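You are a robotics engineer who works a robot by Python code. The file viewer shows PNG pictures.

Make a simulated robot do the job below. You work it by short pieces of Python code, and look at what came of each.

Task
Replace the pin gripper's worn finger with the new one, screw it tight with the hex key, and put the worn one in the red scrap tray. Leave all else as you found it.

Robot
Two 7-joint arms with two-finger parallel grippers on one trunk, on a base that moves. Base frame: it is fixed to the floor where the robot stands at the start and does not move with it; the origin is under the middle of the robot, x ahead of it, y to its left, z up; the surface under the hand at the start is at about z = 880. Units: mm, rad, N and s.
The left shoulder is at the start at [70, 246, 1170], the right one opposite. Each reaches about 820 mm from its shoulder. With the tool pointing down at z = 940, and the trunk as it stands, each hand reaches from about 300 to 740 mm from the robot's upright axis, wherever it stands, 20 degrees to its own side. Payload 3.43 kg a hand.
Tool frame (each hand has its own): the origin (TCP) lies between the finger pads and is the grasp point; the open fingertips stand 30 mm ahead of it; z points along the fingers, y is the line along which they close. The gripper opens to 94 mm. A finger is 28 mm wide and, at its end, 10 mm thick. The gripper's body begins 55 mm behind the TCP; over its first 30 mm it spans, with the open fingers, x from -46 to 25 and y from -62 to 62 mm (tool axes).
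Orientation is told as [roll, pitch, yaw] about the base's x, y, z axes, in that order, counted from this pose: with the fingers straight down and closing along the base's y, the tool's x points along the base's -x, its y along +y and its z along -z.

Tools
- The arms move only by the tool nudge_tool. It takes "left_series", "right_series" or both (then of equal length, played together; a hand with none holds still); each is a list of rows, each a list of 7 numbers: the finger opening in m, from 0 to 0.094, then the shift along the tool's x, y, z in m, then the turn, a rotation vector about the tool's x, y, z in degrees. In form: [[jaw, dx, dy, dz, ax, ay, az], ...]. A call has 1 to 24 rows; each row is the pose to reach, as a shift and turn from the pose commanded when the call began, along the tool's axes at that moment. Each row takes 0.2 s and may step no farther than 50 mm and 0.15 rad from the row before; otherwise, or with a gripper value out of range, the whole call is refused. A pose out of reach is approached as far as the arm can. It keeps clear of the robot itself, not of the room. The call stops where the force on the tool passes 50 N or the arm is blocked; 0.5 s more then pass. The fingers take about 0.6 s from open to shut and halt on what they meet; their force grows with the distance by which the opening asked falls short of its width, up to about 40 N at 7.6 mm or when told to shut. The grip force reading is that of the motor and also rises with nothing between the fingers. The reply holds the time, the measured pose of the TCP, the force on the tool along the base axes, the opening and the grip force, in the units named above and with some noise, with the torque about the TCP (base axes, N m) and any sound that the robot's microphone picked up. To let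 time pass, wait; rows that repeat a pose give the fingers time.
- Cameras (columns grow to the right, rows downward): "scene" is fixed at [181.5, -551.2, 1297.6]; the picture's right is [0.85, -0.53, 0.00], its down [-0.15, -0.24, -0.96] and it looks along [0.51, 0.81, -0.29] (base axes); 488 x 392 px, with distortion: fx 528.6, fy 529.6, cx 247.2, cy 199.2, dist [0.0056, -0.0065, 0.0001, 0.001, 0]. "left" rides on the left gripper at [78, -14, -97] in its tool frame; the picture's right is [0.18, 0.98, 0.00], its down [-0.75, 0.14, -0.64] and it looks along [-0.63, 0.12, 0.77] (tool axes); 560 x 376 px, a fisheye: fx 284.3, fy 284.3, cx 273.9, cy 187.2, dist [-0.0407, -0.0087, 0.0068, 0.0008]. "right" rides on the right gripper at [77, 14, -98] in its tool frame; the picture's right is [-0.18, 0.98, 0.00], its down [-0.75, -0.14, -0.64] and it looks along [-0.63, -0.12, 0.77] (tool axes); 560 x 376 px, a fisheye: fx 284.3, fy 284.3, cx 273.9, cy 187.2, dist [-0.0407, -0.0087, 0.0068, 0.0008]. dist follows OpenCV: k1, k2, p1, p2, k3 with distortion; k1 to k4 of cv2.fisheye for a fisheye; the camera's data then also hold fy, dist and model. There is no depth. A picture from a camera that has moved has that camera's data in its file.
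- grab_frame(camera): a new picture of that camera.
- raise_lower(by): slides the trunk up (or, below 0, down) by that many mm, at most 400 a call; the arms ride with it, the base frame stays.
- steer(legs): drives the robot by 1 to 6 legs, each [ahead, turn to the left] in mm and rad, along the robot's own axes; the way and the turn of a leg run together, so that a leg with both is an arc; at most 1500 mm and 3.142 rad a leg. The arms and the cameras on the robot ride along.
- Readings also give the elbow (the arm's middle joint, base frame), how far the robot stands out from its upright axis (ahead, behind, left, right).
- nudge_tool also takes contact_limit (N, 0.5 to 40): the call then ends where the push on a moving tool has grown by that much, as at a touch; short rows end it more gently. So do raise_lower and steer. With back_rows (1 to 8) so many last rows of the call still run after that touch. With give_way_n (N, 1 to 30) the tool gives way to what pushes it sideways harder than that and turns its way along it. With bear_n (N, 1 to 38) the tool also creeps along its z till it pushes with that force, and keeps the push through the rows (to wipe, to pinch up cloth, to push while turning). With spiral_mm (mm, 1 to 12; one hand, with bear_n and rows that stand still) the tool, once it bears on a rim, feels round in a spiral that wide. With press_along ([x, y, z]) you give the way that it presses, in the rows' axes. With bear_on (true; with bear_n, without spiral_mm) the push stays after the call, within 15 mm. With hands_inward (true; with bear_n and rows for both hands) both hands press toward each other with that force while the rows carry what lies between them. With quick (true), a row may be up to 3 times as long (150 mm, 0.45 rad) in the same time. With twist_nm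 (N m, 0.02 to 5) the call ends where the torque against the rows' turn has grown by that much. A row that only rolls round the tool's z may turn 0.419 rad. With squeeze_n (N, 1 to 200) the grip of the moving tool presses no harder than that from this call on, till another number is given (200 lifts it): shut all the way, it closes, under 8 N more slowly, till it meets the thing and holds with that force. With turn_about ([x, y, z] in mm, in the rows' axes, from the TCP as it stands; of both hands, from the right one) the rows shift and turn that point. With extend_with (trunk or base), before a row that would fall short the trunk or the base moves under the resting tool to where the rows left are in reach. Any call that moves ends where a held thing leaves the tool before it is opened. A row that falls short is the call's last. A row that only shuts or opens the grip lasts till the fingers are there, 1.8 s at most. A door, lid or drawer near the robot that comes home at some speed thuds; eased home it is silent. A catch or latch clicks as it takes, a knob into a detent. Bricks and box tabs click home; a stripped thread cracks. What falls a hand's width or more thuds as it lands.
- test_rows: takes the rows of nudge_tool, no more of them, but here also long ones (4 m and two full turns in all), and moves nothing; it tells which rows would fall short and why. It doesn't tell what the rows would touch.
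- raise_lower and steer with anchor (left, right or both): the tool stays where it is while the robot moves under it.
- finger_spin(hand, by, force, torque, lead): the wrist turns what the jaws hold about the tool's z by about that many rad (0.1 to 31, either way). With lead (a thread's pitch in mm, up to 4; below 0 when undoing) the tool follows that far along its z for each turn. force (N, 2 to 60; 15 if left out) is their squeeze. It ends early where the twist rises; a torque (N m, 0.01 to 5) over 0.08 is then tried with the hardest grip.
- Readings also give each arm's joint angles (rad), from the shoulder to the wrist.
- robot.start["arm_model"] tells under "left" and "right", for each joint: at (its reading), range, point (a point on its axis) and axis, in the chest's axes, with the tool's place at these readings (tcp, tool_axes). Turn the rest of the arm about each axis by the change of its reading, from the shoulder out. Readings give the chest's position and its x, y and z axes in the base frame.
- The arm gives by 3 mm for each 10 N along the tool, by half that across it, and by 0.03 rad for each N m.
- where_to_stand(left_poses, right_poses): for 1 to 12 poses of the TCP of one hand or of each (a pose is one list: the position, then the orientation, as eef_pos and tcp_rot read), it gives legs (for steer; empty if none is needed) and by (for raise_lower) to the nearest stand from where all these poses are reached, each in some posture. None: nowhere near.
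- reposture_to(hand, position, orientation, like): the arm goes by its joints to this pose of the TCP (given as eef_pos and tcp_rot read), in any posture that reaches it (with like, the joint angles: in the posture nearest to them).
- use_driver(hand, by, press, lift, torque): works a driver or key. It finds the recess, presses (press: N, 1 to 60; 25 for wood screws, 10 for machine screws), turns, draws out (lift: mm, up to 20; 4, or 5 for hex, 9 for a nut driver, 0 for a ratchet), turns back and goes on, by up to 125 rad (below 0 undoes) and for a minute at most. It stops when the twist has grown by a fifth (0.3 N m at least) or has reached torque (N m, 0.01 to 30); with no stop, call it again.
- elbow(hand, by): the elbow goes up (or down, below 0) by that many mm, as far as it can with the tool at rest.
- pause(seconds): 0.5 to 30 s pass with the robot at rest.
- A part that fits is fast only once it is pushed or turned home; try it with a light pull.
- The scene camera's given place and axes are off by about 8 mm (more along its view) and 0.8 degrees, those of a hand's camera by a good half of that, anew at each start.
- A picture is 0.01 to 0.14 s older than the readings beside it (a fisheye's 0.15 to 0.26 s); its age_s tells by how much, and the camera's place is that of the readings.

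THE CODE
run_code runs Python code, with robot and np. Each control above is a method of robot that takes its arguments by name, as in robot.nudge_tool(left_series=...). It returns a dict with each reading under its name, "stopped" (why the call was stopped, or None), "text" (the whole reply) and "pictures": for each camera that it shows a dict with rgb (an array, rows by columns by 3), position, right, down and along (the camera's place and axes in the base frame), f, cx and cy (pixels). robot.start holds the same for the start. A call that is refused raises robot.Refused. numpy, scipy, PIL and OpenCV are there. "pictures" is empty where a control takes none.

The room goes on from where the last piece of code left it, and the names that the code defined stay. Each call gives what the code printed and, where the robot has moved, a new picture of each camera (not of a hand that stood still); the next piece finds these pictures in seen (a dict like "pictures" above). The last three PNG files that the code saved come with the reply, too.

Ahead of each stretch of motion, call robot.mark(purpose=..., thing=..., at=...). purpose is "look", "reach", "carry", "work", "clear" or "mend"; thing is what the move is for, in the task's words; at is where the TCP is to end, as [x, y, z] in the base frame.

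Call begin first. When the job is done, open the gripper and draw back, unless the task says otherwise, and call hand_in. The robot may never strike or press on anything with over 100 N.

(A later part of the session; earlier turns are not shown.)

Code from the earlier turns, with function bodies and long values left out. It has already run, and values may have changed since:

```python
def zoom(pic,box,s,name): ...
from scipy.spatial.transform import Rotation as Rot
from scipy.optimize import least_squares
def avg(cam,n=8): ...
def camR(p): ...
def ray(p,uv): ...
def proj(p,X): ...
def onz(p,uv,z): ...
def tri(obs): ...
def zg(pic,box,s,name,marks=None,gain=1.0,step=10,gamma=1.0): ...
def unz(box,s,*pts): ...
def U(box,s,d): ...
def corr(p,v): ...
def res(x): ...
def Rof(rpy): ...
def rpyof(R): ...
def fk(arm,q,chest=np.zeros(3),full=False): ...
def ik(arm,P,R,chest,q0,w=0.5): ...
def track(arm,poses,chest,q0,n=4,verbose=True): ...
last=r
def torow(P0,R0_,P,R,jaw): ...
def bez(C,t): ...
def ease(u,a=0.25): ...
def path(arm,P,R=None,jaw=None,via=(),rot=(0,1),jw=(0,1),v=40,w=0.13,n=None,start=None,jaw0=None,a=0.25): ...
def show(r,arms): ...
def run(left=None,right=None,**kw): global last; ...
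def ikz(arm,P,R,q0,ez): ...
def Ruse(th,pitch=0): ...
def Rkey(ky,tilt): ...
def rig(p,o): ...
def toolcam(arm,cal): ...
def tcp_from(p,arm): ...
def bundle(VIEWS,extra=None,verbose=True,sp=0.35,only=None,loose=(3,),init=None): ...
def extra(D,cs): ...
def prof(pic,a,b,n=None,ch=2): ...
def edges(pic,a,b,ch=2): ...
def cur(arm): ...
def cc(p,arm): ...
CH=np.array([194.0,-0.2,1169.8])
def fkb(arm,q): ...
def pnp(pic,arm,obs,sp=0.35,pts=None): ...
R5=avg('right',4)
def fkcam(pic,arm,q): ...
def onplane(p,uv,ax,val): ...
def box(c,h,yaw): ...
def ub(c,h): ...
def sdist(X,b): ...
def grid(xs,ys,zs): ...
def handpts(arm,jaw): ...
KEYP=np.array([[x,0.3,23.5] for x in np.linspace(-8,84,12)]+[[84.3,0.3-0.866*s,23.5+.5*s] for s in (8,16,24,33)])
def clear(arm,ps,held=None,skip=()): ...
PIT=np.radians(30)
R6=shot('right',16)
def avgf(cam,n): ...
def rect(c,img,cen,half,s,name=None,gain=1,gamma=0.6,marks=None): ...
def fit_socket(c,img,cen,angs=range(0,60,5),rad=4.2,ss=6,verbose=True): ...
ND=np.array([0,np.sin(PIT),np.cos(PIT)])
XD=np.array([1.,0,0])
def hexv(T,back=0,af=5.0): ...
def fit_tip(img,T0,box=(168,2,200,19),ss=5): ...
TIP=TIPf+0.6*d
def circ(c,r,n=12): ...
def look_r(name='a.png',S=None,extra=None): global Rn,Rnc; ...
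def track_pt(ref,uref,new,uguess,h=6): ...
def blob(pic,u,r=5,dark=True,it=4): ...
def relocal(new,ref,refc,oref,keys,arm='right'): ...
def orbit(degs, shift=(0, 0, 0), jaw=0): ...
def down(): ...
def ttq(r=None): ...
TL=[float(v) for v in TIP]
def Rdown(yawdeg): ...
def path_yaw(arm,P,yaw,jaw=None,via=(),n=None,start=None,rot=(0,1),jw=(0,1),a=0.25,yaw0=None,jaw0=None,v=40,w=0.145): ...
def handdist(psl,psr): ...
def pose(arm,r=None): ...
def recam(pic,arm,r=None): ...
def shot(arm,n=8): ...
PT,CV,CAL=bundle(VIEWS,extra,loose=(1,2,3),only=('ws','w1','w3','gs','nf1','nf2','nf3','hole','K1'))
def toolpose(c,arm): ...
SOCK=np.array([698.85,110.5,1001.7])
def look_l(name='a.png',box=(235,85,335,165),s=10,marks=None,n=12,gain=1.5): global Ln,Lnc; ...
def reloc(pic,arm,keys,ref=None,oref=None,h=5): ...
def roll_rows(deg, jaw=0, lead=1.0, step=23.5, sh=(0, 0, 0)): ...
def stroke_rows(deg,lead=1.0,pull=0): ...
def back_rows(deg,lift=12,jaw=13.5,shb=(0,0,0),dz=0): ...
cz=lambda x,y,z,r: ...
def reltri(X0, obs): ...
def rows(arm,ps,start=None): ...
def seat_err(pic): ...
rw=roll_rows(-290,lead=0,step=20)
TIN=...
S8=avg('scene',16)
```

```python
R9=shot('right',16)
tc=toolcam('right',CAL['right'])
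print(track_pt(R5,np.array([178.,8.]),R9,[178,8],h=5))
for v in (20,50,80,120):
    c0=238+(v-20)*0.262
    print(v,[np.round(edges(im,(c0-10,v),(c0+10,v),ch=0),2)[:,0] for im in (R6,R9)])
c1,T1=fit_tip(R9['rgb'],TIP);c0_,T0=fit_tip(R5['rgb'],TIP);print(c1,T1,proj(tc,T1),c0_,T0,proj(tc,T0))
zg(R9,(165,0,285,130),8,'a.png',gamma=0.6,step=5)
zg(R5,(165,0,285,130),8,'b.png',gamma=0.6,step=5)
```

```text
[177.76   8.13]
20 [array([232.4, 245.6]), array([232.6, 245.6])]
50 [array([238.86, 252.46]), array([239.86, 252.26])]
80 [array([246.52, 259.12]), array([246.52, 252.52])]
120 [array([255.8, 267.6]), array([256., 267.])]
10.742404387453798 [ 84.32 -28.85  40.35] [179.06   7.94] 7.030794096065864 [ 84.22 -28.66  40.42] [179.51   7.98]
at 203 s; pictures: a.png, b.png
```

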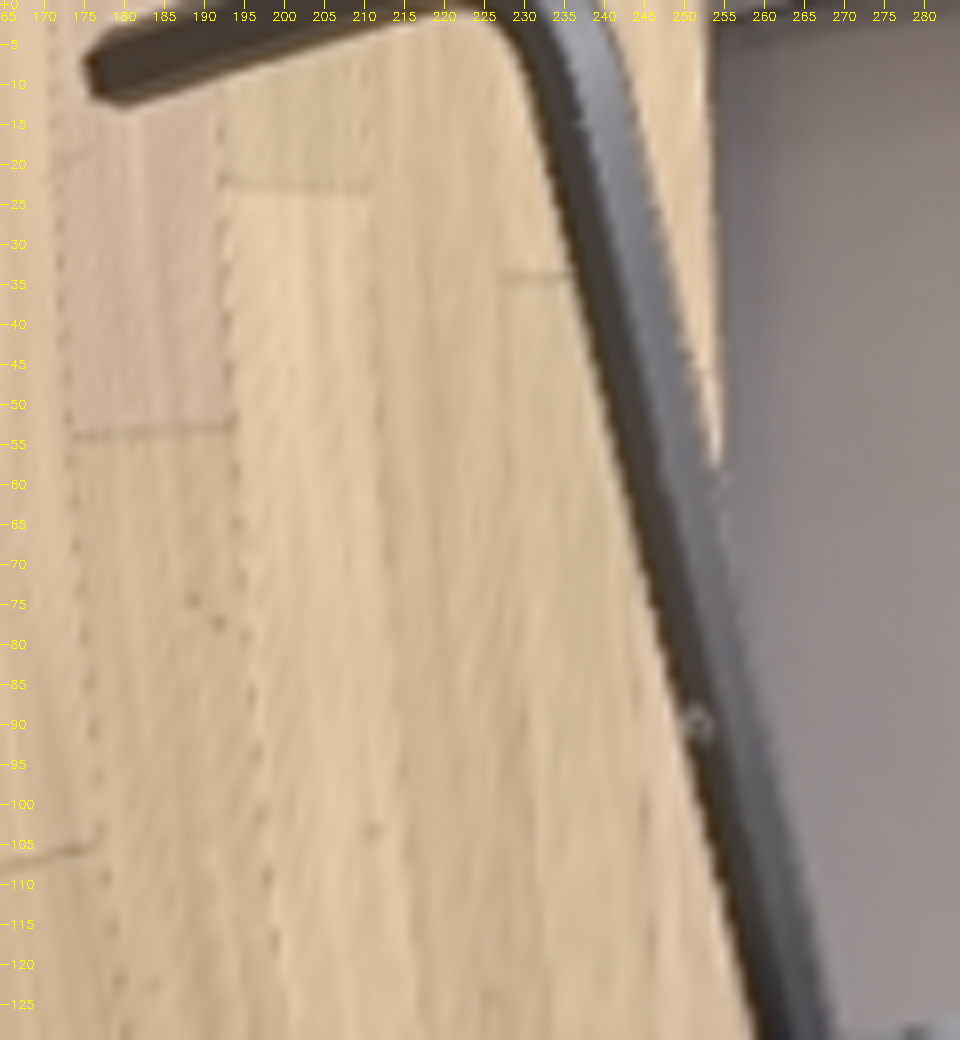

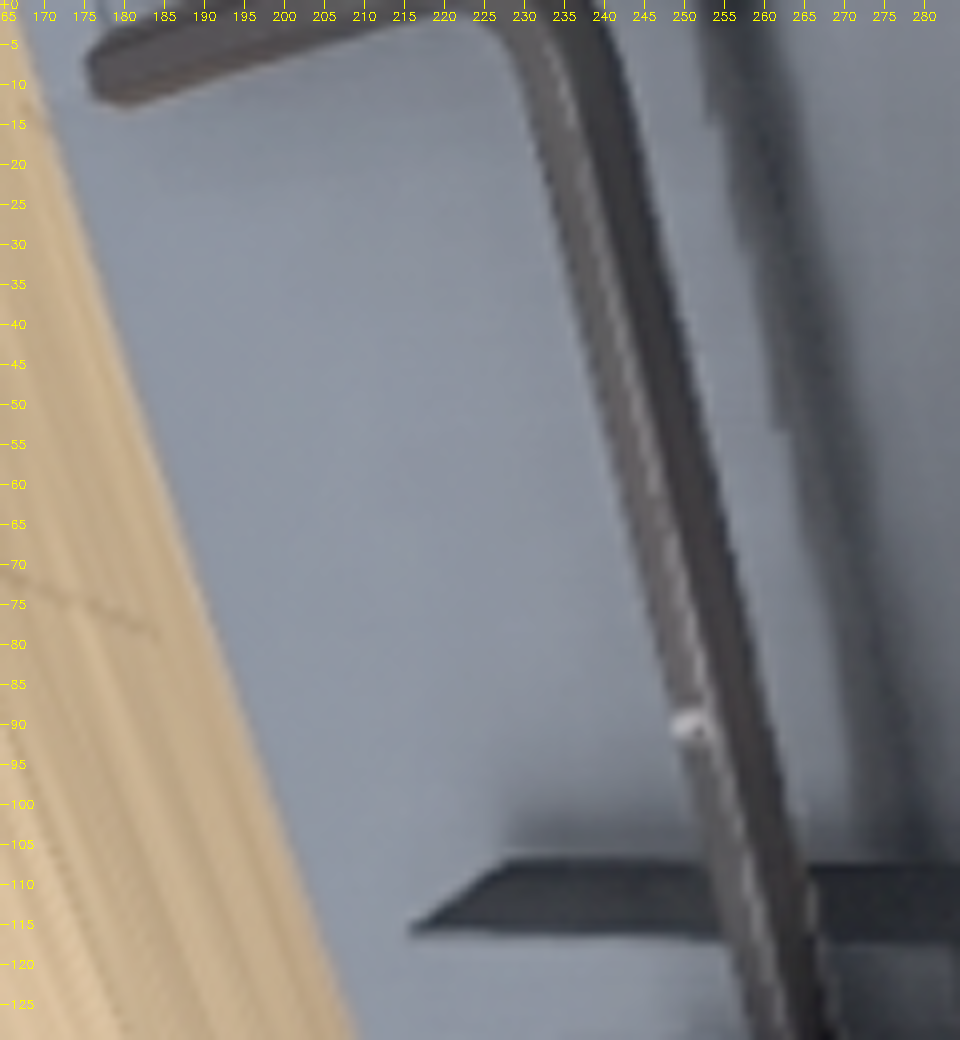

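```python
P0,R0_=pose('left');PL=np.array([640,350,1190.])
psl=[(P0,R0_,11.6),(P0+[0,-0.2,4],R0_,11.6),(P0+[0,-0.5,14],R0_,11.6)]+path_yaw('left',PL,0,jaw=94,jaw0=11.6,start=(P0+[0,-0.5,14],R0_),via=[P0+[0,0,150]],n=21,jw=(0.25,0.9),rot=(0.2,1),a=0.08)
th=np.radians(70);R=Ruse(th,PIT);hz=np.array([np.cos(th),np.sin(th),0])
Pt=SOCK+np.array([0,0,20])+15*R[:,0]*np.array([1,1,0])-12*hz-R@TIP
Pr,Rr=pose('right')
psr=path('right',Pt,R,jaw=0,via=[[790,-150,1130],Pt+[0,-50,25]],n=21,a=0.3)
psr=[(Pr,Rr,0)]*3+psr
print(handdist(psl,psr),clear('left',psl[2:]),clear('right',psr,KEYP))
print(robot.test_rows(right_series=rows('right',psr),left_series=rows('left',psl))['text'])
print([np.round(p[0]+p[1]@TIP) for p in psr[-8:]])
_=track('right',[p[:2] for p in psr[7::8]],CH,last['right_joint angles'],n=3)
```

```text
[280. 280. 277. 275. 267. 258. 245. 231. 214. 194. 179. 168. 162. 148.
 139. 134. 134. 139. 147. 159. 174. 193. 211. 218.] {'tip': (5.7, 'nupr', 3), 'fing': (4.8, 'nupr', 0), 'body': (59.9, 'upr', 0), 'cam': (101.1, 'nupr', 0)} {'tip': (58.6, 'nfoot', 23), 'fing': (69.5, 'nfoot', 23), 'body': (104.5, 'nfoot', 23), 'cam': (134.2, 'nfoot', 23), 'held': (27.4, 'nfoot', 23)}
every row is in reach
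[array([ 700.,   60., 1043.]), array([ 694.,   75., 1037.]), array([ 689.,   87., 1032.]), array([ 685.,   94., 1028.]), array([ 683.,   99., 1025.]), array([ 682.,  102., 1023.]), array([ 681.,  104., 1022.]), array([ 681.,  104., 1022.])]
   [ 800. -247. 1121.] [ 2.76  0.72  0.2   1.96 -0.47 -0.01  1.16] err 0.0 max 0.0 elbow [ 374. -433. 1364.]
   [ 763.  -24. 1094.] [ 2.35  0.55  0.71  1.91 -0.53 -0.03  1.1 ] err 0.0 max 0.0 elbow [ 462. -381. 1335.]
   [ 753.   56. 1067.] [ 1.98  0.5   1.06  1.7  -0.52 -0.28  0.92] err 0.0 max 0.0 elbow [ 514. -362. 1263.]
at 203 s; pictures: scene
```

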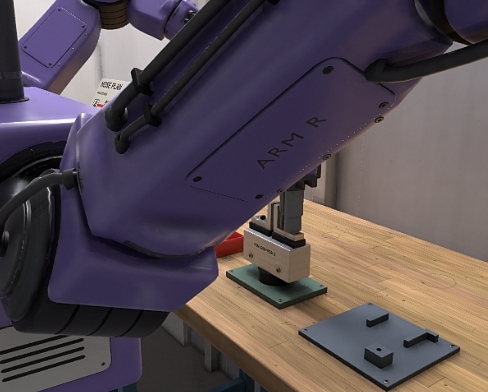

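```python
robot.mark(purpose='carry',thing='hex key',at=[float(v) for v in SOCK-R@TIP])
run(right=rows('right',psr),left=rows('left',psl))
R10=shot('right',32);R10c=cc(R10,'right')
zg(R10,(60,0,260,160),6,'a.png',gamma=0.7,marks=proj(R10c,[SOCK,PT['w1'],PT['w3'],PT['G3'],PT['G4']]))
zg(R10,(160,0,210,55),18,'b.png',gamma=0.8,gain=2,step=5)
```

```text
t 208.6 stopped: None
left [639.7, 353.0, 1190.9] [-0.005, -0.001, -0.004] F [0.4, -0.3, 0.5] T [-0.01, -0.01, 0.0] w 93.1 gf 0.2 q [2.96, 0.92, 0.428, 1.768, -0.264, -1.963, 1.058]
right [752.5, 57.6, 1068.3] [1.042, -0.002, -0.348] F [0.4, -0.5, -0.1] T [-0.03, 0.03, -0.04] w 3.7 gf 39.9 q [1.963, 0.492, 1.077, 1.695, -0.574, -0.291, 0.97]
  > left joints allow a turn about the tool's z of: [4.887, -1.92]
  > right joints allow a turn about the tool's z of: [3.316, -4.538]
at 209 s; pictures: scene, right, left, a.png, b.png
```

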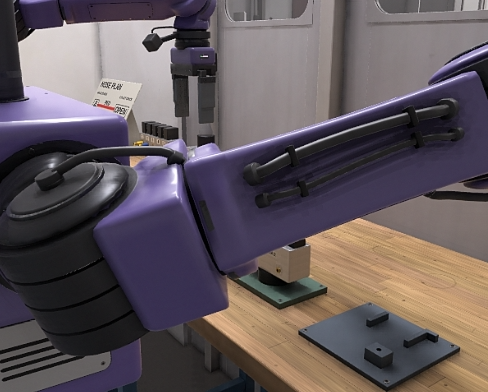

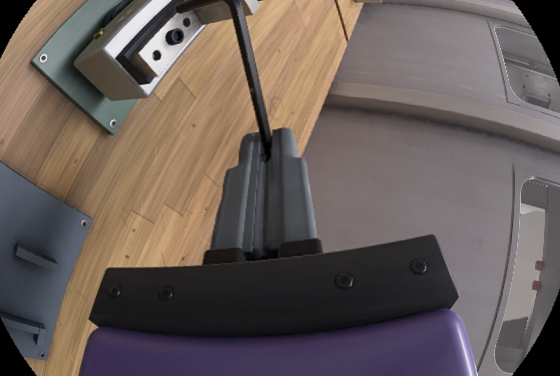

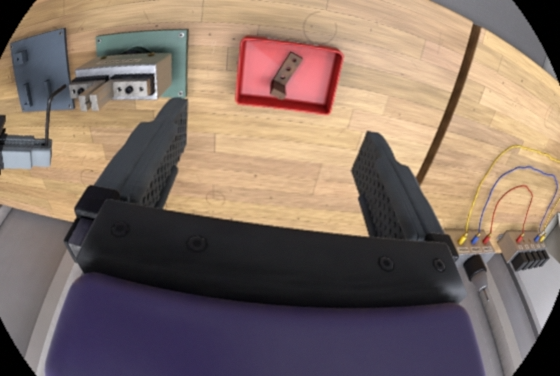

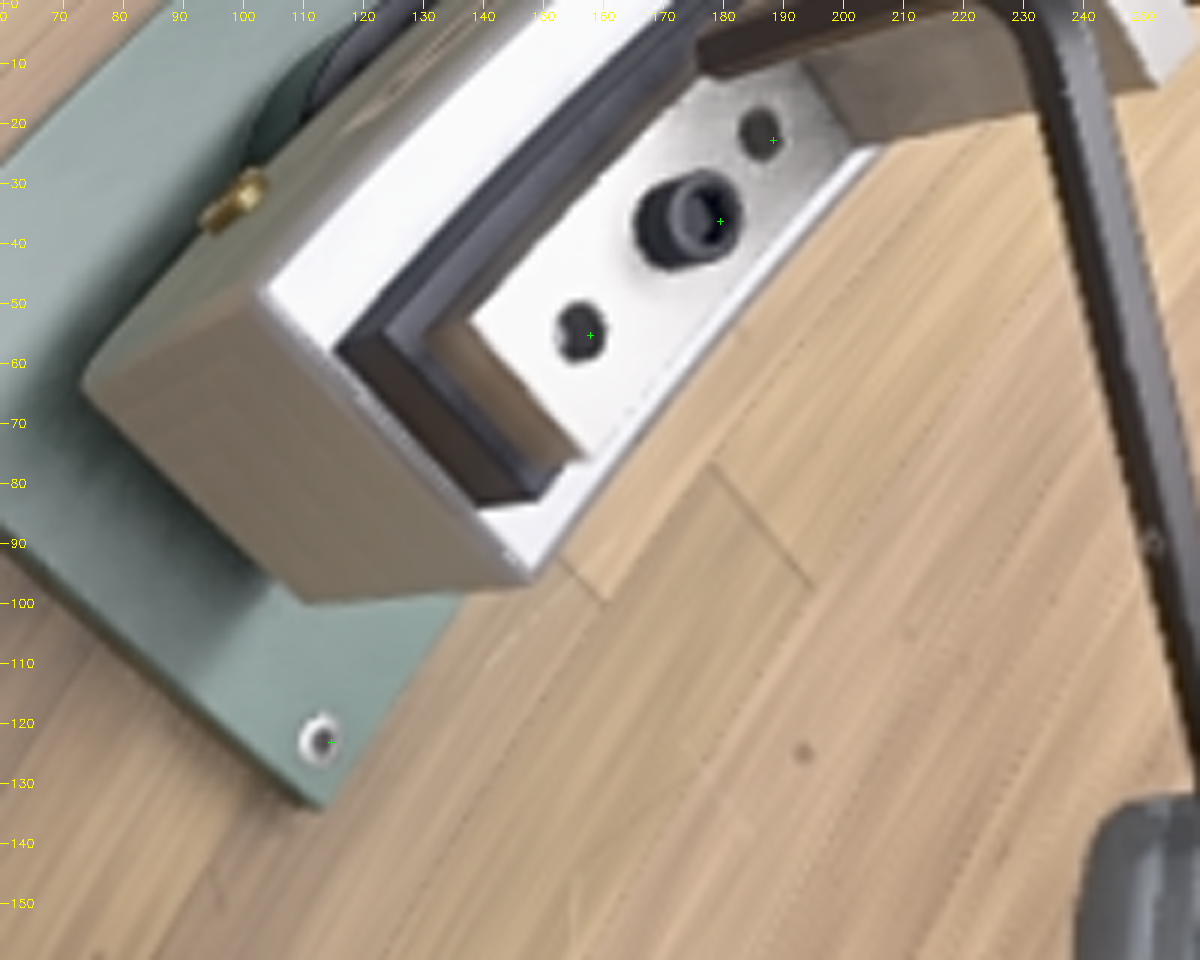

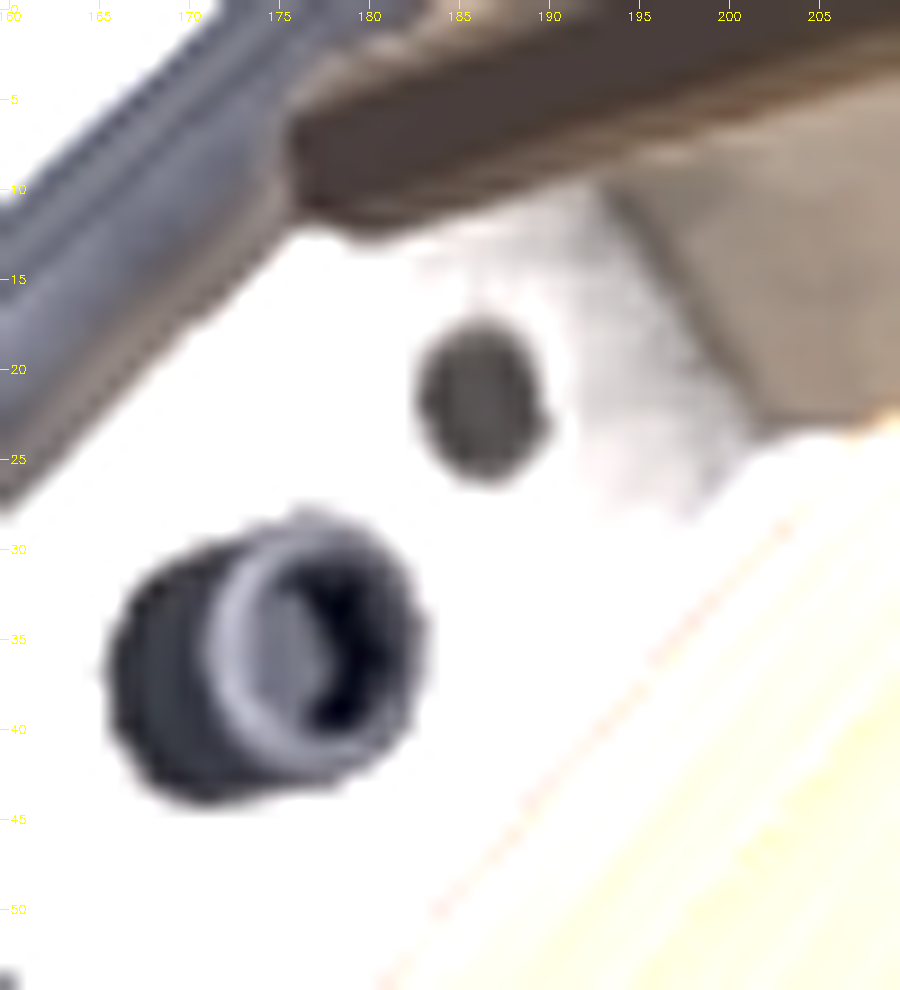

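```python
last=robot.pause(seconds=0.5);print(last['right_mean force'] if 'right_mean force' in last else '',last['right_force'],last['right_torque'])
R10=shot('right',16);I10=avgf('right',32)
R10c=cc(R10,'right')
o={k:blob(R10,proj(R10c,PT[k])+[-1.5,-.5],r) for k,r in (('w1',6),('w3',7),('G3',2.8),('G4',3),('K2',2.3))};print(o)
c,Pv,Rv=pnp(R10,'right',o);print({k:np.round(proj(c,PT[k])-o[k],1).tolist() for k in o})
print('sock px',proj(c,SOCK))
best=fit_socket(c,I10,SOCK,rad=3.9);print(best)
rect(c,I10,SOCK,8,50,'a.png',gain=2,gamma=0.8)
R10b=c
```

```text
[0.02, -0.14, -0.64] [0.0, -0.6, -0.8] [-0.01, 0.01, -0.04]
{'w1': array([186.42,  21.95]), 'w3': array([156.47,  54.98]), 'G3': array([113.6 , 123.33]), 'G4': array([43.16, 57.56]), 'K2': array([ 84.12, 223.87])}
pnp [ 0.46 -0.05  1.1  -0.07  0.01  0.19] rms 0.16
{'w1': [0.3, 0.2], 'w3': [-0.3, -0.1], 'G3': [-0.0, -0.0], 'G4': [0.1, -0.1], 'K2': [-0.1, 0.0]}
sock px [177.76  35.66]
0 4.93 [698.64 110.41   5.71   3.56   0.48]
5 4.65 [698.62 110.37   5.73   3.53   0.48]
10 4.34 [698.63 110.35   5.72   3.49   0.46]
15 4.04 [698.64 110.33   5.72   3.45   0.45]
20 3.87 [698.65 110.33   5.72   3.44   0.43]
25 3.92 [698.66 110.32   5.78   3.46   0.45]
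30 4.03 [698.66 110.34   5.86   3.56   0.46]
35 4.23 [698.66 110.36   5.92   3.64   0.47]
40 4.54 [698.65 110.39   5.92   3.68   0.49]
45 4.85 [698.64 110.4    5.89   3.67   0.51]
50 5.05 [698.63 110.42   5.83   3.65   0.52]
55 5.08 [698.62 110.41   5.8    3.61   0.52]
(np.float64(3.8736480696711064), 20, array([698.65, 110.33,   5.72,   3.44,   0.43]))
at 209 s; pictures: scene, a.png
```

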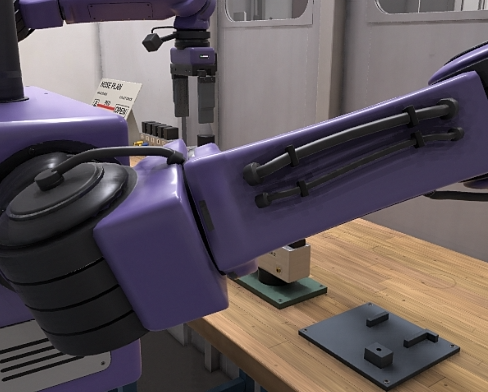

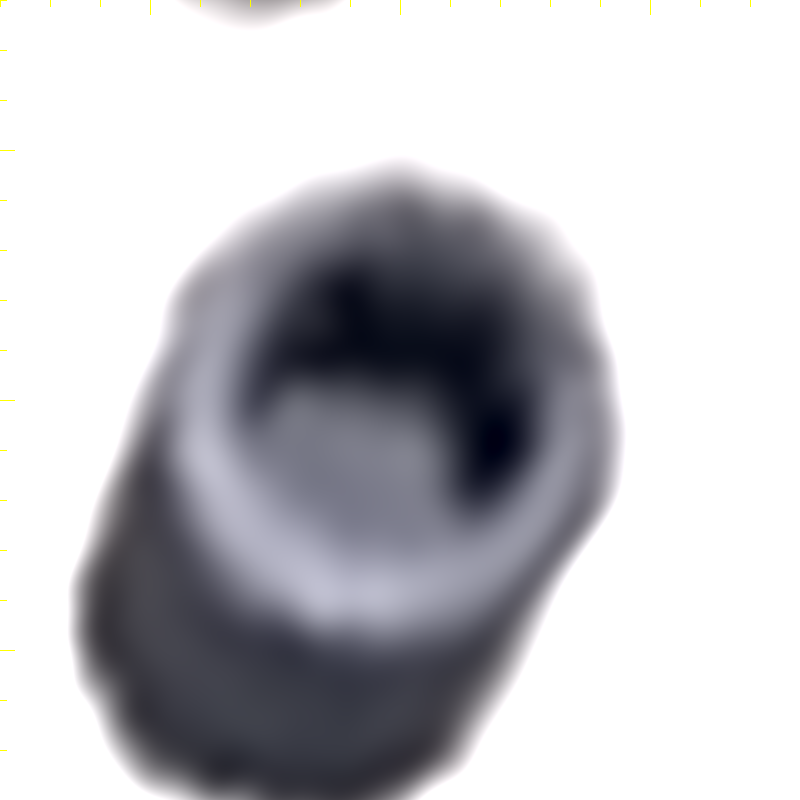

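```python
SK=np.array([698.65,110.33,1001.7])
R=Ruse(np.radians(82),PIT);st=(Pv,Rv);hz=np.array([np.cos(np.radians(82)),np.sin(np.radians(82)),0])
Pt=SK+[0,0,2.0]-0.2*hz-R@TIP
T0=Pv+Rv@TIP;T1=Pt+R@TIP
rv=Rot.from_matrix(R@Rv.T).as_rotvec();ps=[]
for k in range(1,8):
    t=ease(k/7,0.35);Rk=Rot.from_rotvec(rv*min(1,t*1.1)).as_matrix()@Rv;ps.append((bez([T0,T1+[0,0,12],T1],t)-Rk@TIP,Rk,0))
robot.mark(purpose='work',thing="new finger's screw",at=[float(v) for v in SK-[0,0,3.4]-R@TIP])
run(right=rows('right',ps+ps[-1:]*2,st))
def vis_r():
    global Rn,Rnc
    Rn=shot('right',16);Rnc=cc(Rn,'right');o={}
    for k,r in (('w3',8),('G3',3),('G4',3.2),('K2',2.5),('K1',3)):
        u=proj(Rnc,PT[k])
        if 8<u[0]<550 and 8<u[1]<255:
            u=blob(Rn,u,r+1.5,it=2);o[k]=blob(Rn,u,r)
    c,P,R=pnp(Rn,'right',o);print({k:np.round(proj(c,PT[k])-o[k],1).tolist() for k in o})
    print('tip-sock',P+R@TIP-SK,'th %.1f'%np.degrees(np.arctan2(R[1,2],R[0,2])))
    zg(Rn,(150,0,215,40),18,'a.png',gamma=0.8,gain=2,step=5,marks=np.r_[proj(c,circ(SK,4.6)),proj(tc,hexv(TIP))])
    return c,P,R
c,Pv,Rv=vis_r()
```

```text
t 211.2 stopped: None
right [778.7, 78.1, 1050.0] [1.046, 0.0, -0.138] F [0.4, 0.2, 0.2] T [-0.02, -0.05, 0.03] w 3.7 gf 40.1 q [1.684, 0.403, 1.335, 1.374, -0.417, -0.675, 0.733]
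  > left_mean force: [-0.22, -0.05, 0.18]
  > right_mean force: [0.22, -0.03, -0.54]
  > right joints allow a turn about the tool's z of: [2.967, -4.189]
pnp [-0.04 -1.22 -0.16 -0.21 -0.    0.27] rms 0.25
{'w3': [-0.1, -0.0], 'G3': [0.3, 0.2], 'G4': [0.4, -0.1], 'K2': [-0.5, -0.0]}
tip-sock [-0.15 -0.41  2.83] th 81.8
at 211 s; pictures: scene, right, a.png
```

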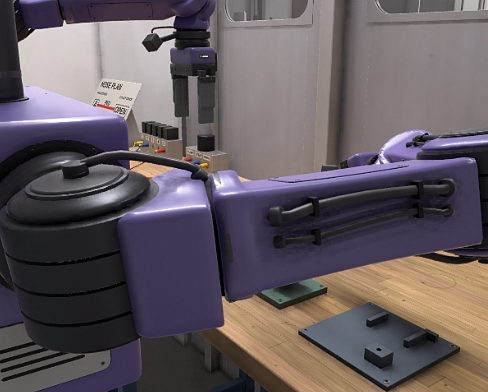

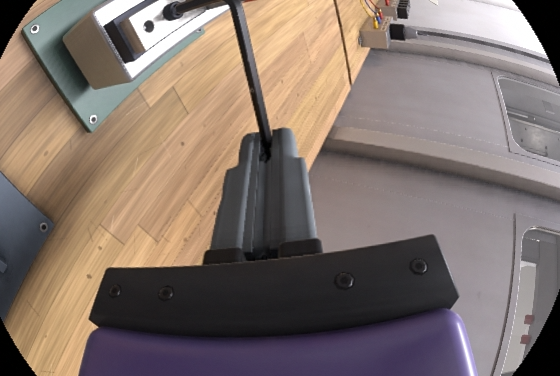

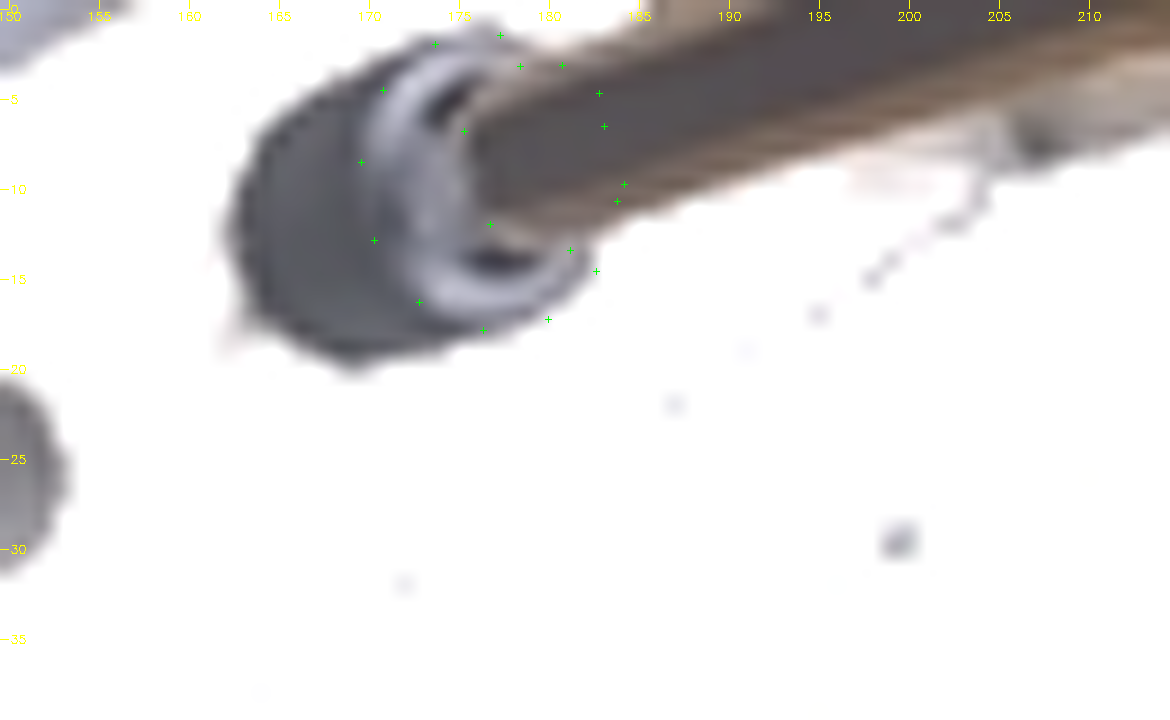

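```python
Pm,Rm=pose('right');st=(Pm,Rm)
ps=[(Pm+[0.0,0.0,-dz],Rm,0) for dz in (0.8,1.6,2.4,3.2,4,4.8,5.6,6.4,7.2,8,8.8,9.6)]
run(right=rows('right',ps,st),contact_limit=3)
c,Pv,Rv=vis_r()
```

```text
t 213.5 stopped: stopped in row 9 (right hand): the force on the tool changed by as much as was asked; the commanded pose now lies on the row's line, as far along as the tool got
right [779.1, 78.7, 1046.7] [1.046, 0.0, -0.138] F [-0.1, 0.2, -0.2] T [0.02, 0.07, 0.01] w 3.7 gf 39.2 q [1.677, 0.401, 1.333, 1.372, -0.414, -0.672, 0.724]
  > right joints allow a turn about the tool's z of: [2.967, -4.189]
  > stopped in row 9 (right hand): the force on the tool changed by as much as was asked; the commanded pose now lies on the row's line, as far along as the tool got
pnp [ 0.07 -0.94  0.74 -0.03  0.06  0.11] rms 0.10
{'w3': [-0.1, 0.0], 'G3': [-0.0, 0.1], 'G4': [0.2, -0.2], 'K2': [0.0, -0.0]}
tip-sock [-0.39  0.4  -1.33] th 82.2
at 214 s; pictures: scene, right, a.png
```

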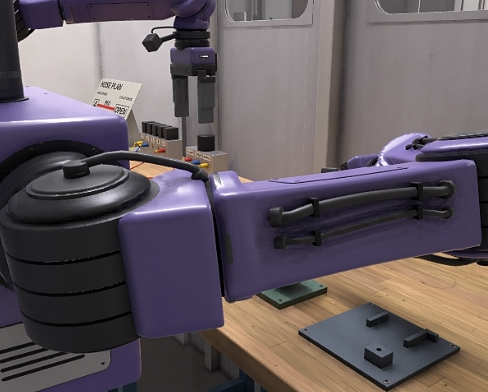

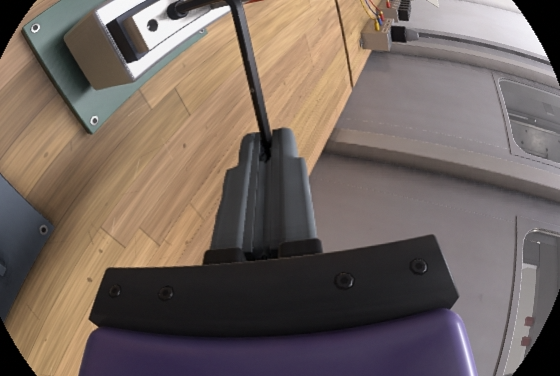

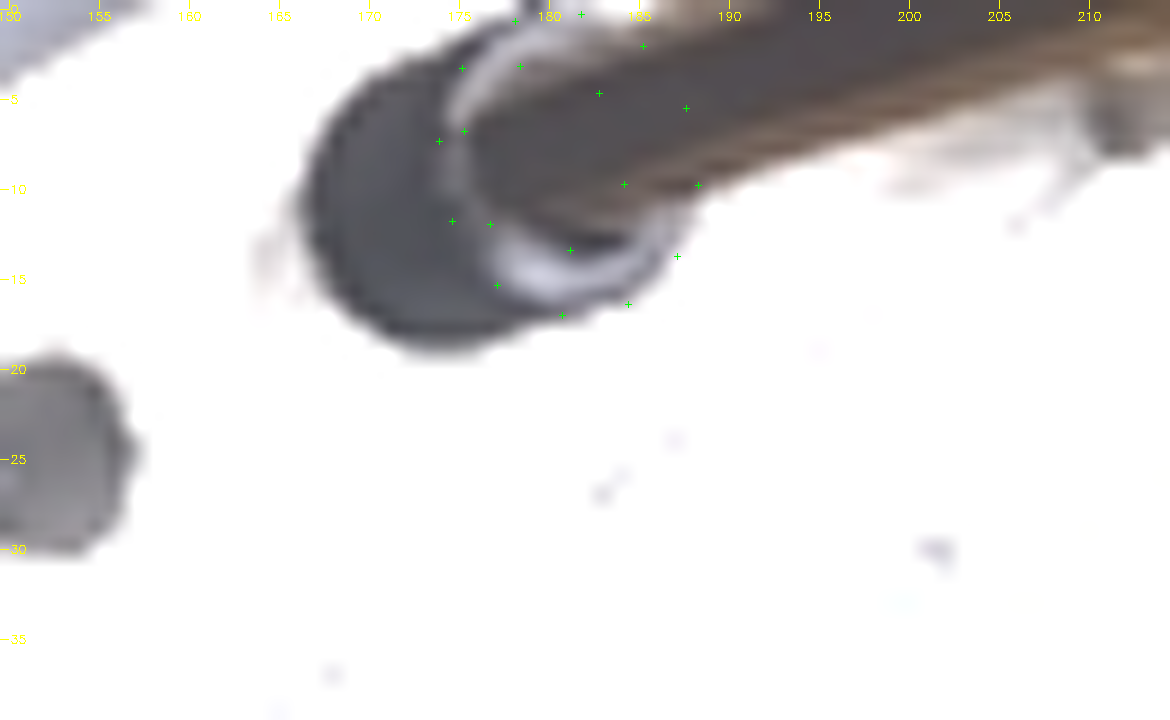

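```python
def ttq(r=None):
    r=r or last;Pm,Rm=pose('right',r);return np.array(r['right_torque'])-np.cross(Rm@TIP/1000,r['right_force'])
run(right=orbit([0,0,0,-1,-2,-3,-4,-5,-6,-7,-8,-8],[0.35,0.2,0]),bear_n=3,press_along=down(),turn_about=TL,twist_nm=0.25)
print('torque about tip',ttq())
c,Pv,Rv=vis_r()
```

```text
t 216.1 stopped: None
right [774.1, 67.8, 1044.9] [1.054, 0.009, -0.274] F [0.9, 0.8, 2.0] T [0.15, 0.23, -0.1] w 3.7 gf 39.8 q [1.775, 0.454, 1.213, 1.52, -0.497, -0.442, 0.817]
  > right joints allow a turn about the tool's z of: [3.316, -4.363]
torque about tip [ 0.03  0.12 -0.  ]
pnp [-0.03 -0.74  0.87  0.04  0.19  0.01] rms 0.13
{'w3': [-0.2, -0.0], 'G3': [0.2, 0.0], 'G4': [0.1, -0.1], 'K2': [0.1, 0.1]}
tip-sock [ 0.25  0.67 -1.64] th 74.6
at 216 s; pictures: scene, right, a.png
```

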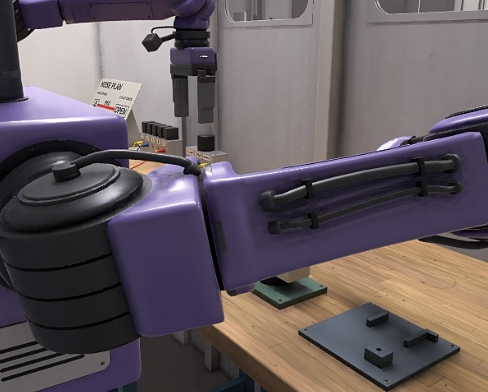

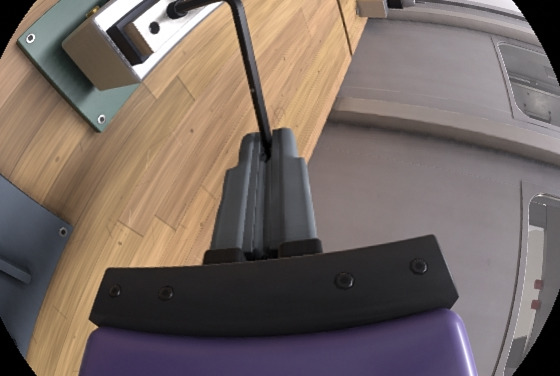

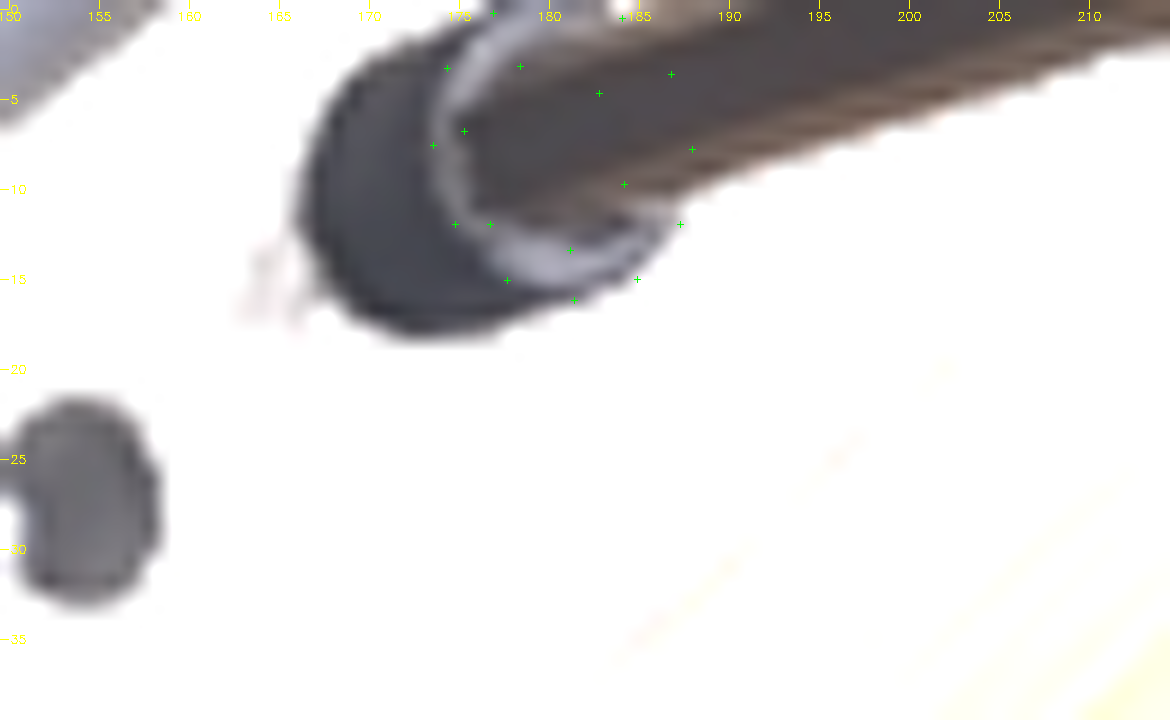

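```python
hz=np.array([np.cos(np.radians(78)),np.sin(np.radians(78)),0])
rw=[orbit([a],s*hz)[0] for a,s in ((0.5,0.3),(1.5,0.6),(2.5,0.9),(3.5,1.0),(4.5,1.0),(5.5,1.0),(6.5,1.0),(7.5,1.0),(8,1.0),(8,1.0),(8,1.0))]
run(right=rw,bear_n=2.5,press_along=down(),turn_about=TL,twist_nm=0.25)
print('torque about tip',ttq())
c,Pv,Rv=vis_r()
```

```text
t 218.5 stopped: None
right [778.8, 79.0, 1044.9] [1.049, 0.002, -0.134] F [-0.3, 0.7, 2.1] T [0.07, 0.21, 0.04] w 3.7 gf 40.3 q [1.679, 0.396, 1.328, 1.367, -0.4, -0.67, 0.712]
  > left_mean force: [0.37, 0.53, 0.4]
  > right_mean force: [-0.16, -1.0, 2.39]
  > right joints allow a turn about the tool's z of: [2.967, -4.189]
torque about tip [-0.03  0.03  0.09]
pnp [-0.55 -0.51  0.75 -0.05 -0.    0.17] rms 0.11
{'w3': [-0.1, 0.1], 'G3': [0.1, 0.0], 'G4': [0.2, -0.1], 'K2': [-0.2, -0.0]}
tip-sock [-0.12  0.89 -1.64] th 82.2
at 219 s; pictures: scene, right, a.png
```

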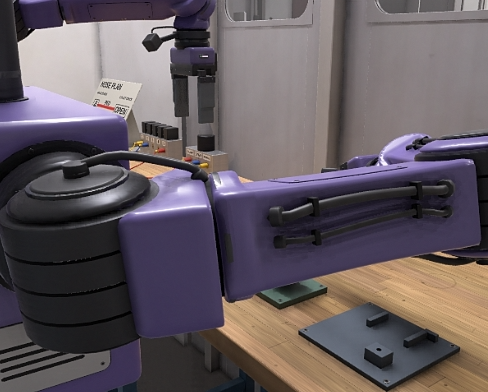

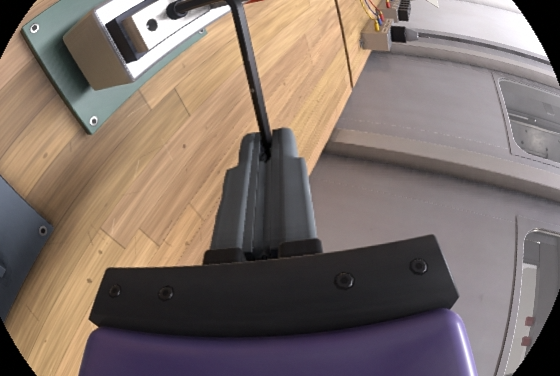

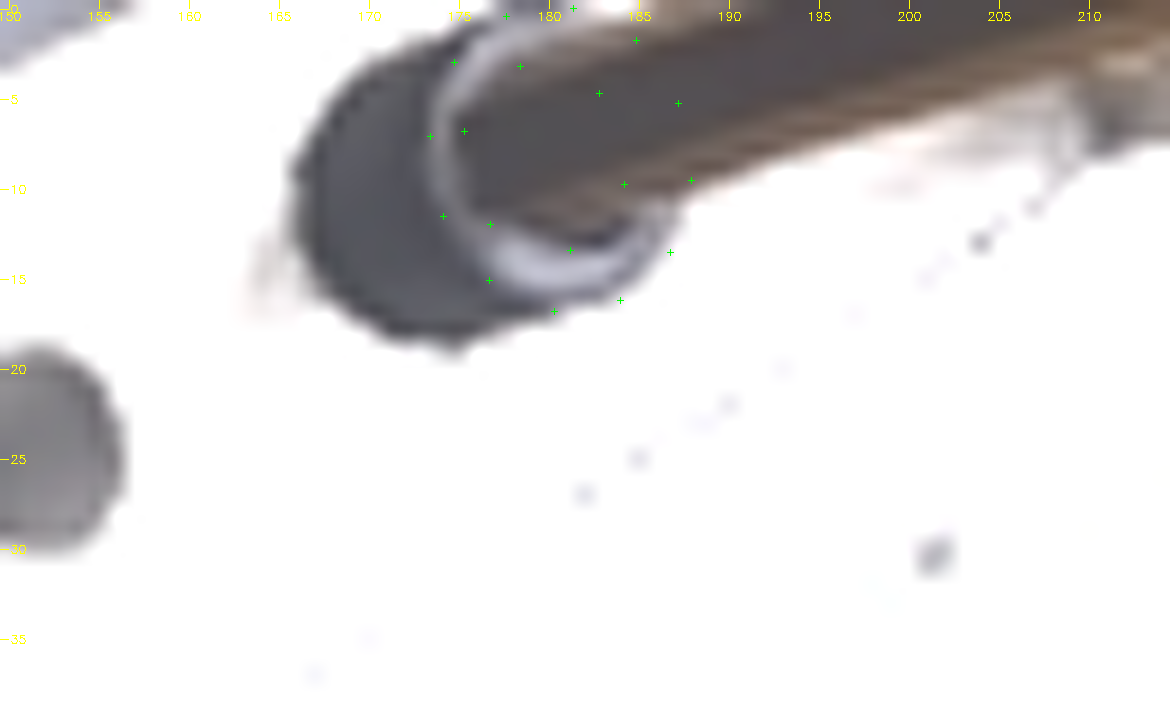

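```python
d=TIP-tc['position'];d/=np.linalg.norm(d);TIP=TIP-1.8*d;TL=[float(v) for v in TIP];print(TIP)
rw=[orbit([0],s)[0] for s in ([0,0,1.2],[0.1,-0.1,2.4],[0.2,-0.1,2.6],[0.2,-0.1,2.6],[0.2,-0.1,2.6])]
run(right=rw)
c,Pv,Rv=vis_r()
```

```text
[ 83.96 -28.01  38.75]
t 219.6 stopped: None
right [779.8, 78.2, 1046.1] [1.049, 0.001, -0.136] F [-0.3, -0.2, -0.6] T [0.01, 0.02, -0.01] w 3.7 gf 40.2 q [1.682, 0.398, 1.326, 1.367, -0.4, -0.67, 0.712]
  > left_mean force: [-0.38, -0.36, 0.0]
  > right_mean force: [-0.38, -0.22, -0.06]
  > right joints allow a turn about the tool's z of: [2.967, -4.189]
pnp [ 0.17 -1.61  0.9  -0.02  0.08  0.11] rms 0.08
{'w3': [-0.1, -0.0], 'G3': [0.1, 0.1], 'G4': [0.1, -0.0], 'K2': [-0.1, -0.1]}
tip-sock [ 0.73 -0.26  0.24] th 82.1
at 220 s; pictures: scene, a.png
```

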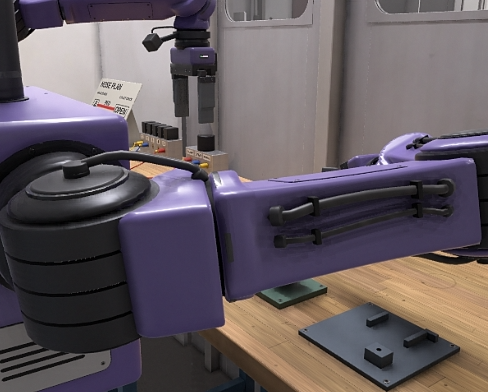

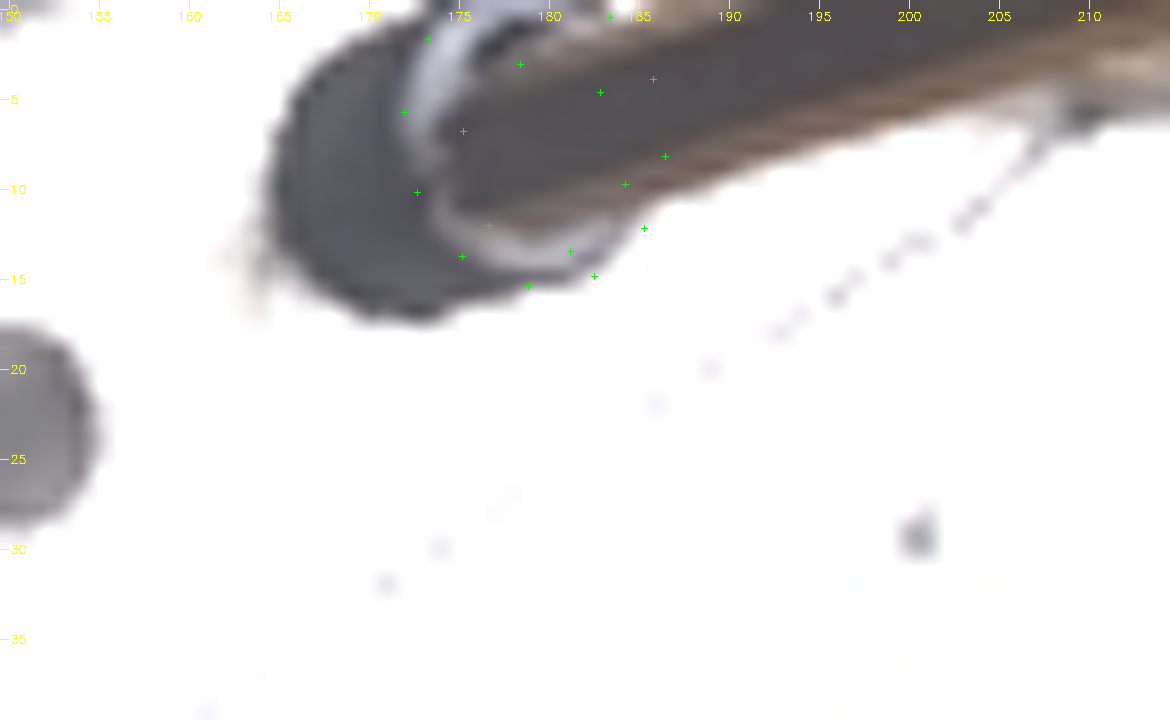

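```python
In=avgf('right',24)
for v in (15,25,40,60,110):
    c0=238+(v-20)*0.262
    print(v,[np.round(edges(im,(c0-10,v),(c0+10,v),ch=0),2)[:,0] for im in (R9,Rn)])
for u in (190,200,210,218):
    print(u,[np.round(edges(im,(u,0),(u,15),ch=0)[1],2) for im in (R9,R10,Rn)])
zg({'rgb':In},(160,0,260,40),12,'a.png',gamma=0.8,gain=1.6,step=5)
zg(R9,(160,0,260,40),12,'b.png',gamma=0.8,gain=1.3,step=5)
zg({'rgb':In},(162,0,192,22),36,'c.png',gamma=1,gain=3,step=5)
```

```text
15 [array([231.09, 244.49]), array([231.09, 237.49])]
25 [array([233.51, 247.11]), array([233.51, 240.31])]
40 [array([237.04, 250.24]), array([236.84, 250.44])]
60 [array([242.08, 254.28]), array([242.08, 254.48])]
110 [array([253.78, 265.18]), array([253.58, 265.38])]
190 [array([190. ,  10.2]), array([190. ,   9.8]), array([190. ,   9.6])]
200 [array([200. ,   6.8]), array([200. ,   6.4]), array([200. ,  14.4])]
210 [array([210. ,   3.6]), array([210. ,   3.6]), array([210. ,   7.4])]
218 [array([218. ,   1.6]), array([218. ,   1.4]), array([218. ,   5.4])]
at 220 s; pictures: a.png, b.png, c.png
```

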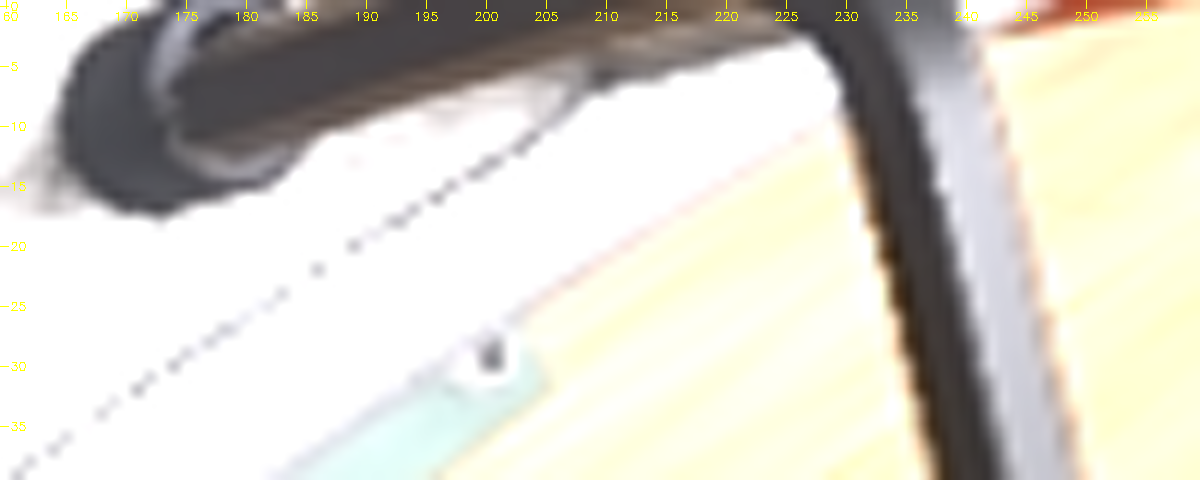

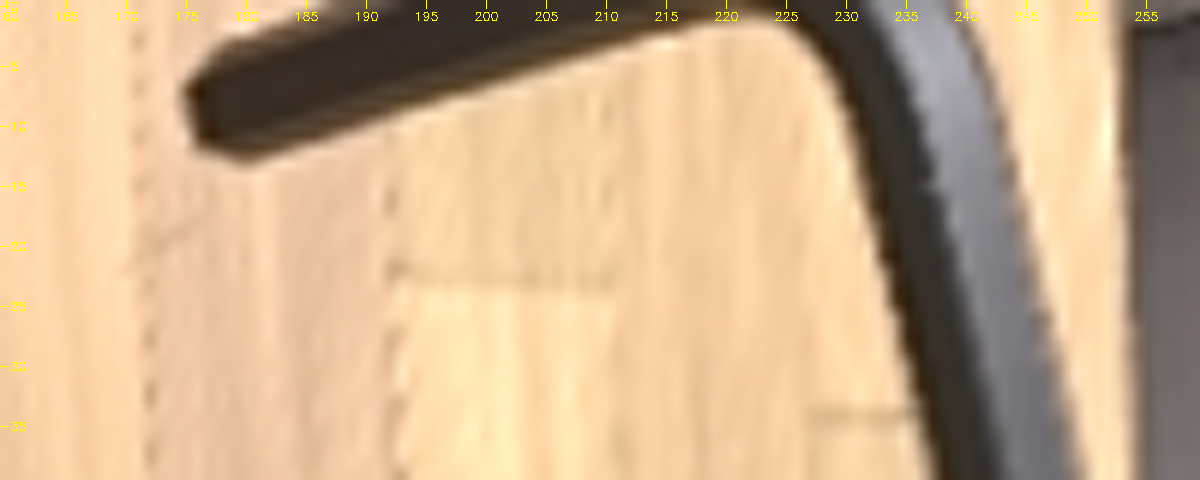

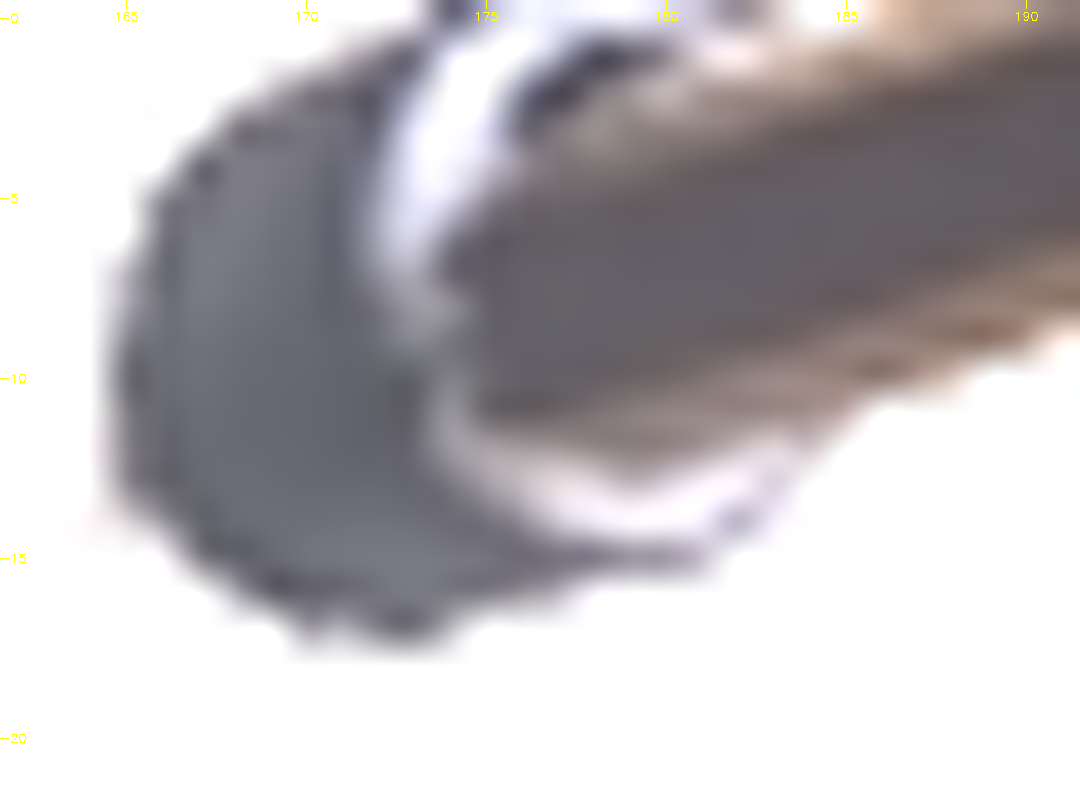

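```python
def set_tip(u,T):
    s=least_squares(lambda a:proj(tc,T+a[0]*ND+a[1]*XD)-u,[0,0]);print('tip moved by',s.x);return T+s.x[0]*ND+s.x[1]*XD
print(proj(tc,TIP))
TIP=set_tip(np.array([178.1,7.95]),TIP);TL=[float(v) for v in TIP]
e=SK-(Pv+Rv@TIP);print(e)
rw=[orbit([0],s)[0] for s in ([0.3*e[0],0.3*e[1],1.0],[e[0],e[1],1.3],[e[0],e[1],1.3],[e[0],e[1],1.3],[e[0],e[1],1.3])]
run(right=rw)
c,Pv,Rv=vis_r()
```

```text
[179.8    8.27]
tip moved by [-0.98  0.43]
[-0.17  1.18 -0.24]
t 220.7 stopped: None
right [778.6, 79.6, 1048.7] [1.049, 0.001, -0.136] F [-0.2, -0.7, 0.6] T [-0.01, -0.01, 0.02] w 3.7 gf 40.3 q [1.688, 0.396, 1.325, 1.37, -0.4, -0.668, 0.716]
  > left_mean force: [-0.12, -0.04, -0.4]
  > right_mean force: [0.04, 0.13, -0.45]
  > right joints allow a turn about the tool's z of: [2.967, -4.189]
pnp [-0.55 -0.96  0.92 -0.01  0.04  0.15] rms 0.10
{'w3': [-0.1, 0.1], 'G3': [0.1, -0.0], 'G4': [0.2, -0.1], 'K2': [-0.1, 0.0]}
tip-sock [-0.54 -0.39  2.17] th 82.1
at 221 s; pictures: scene, a.png
```

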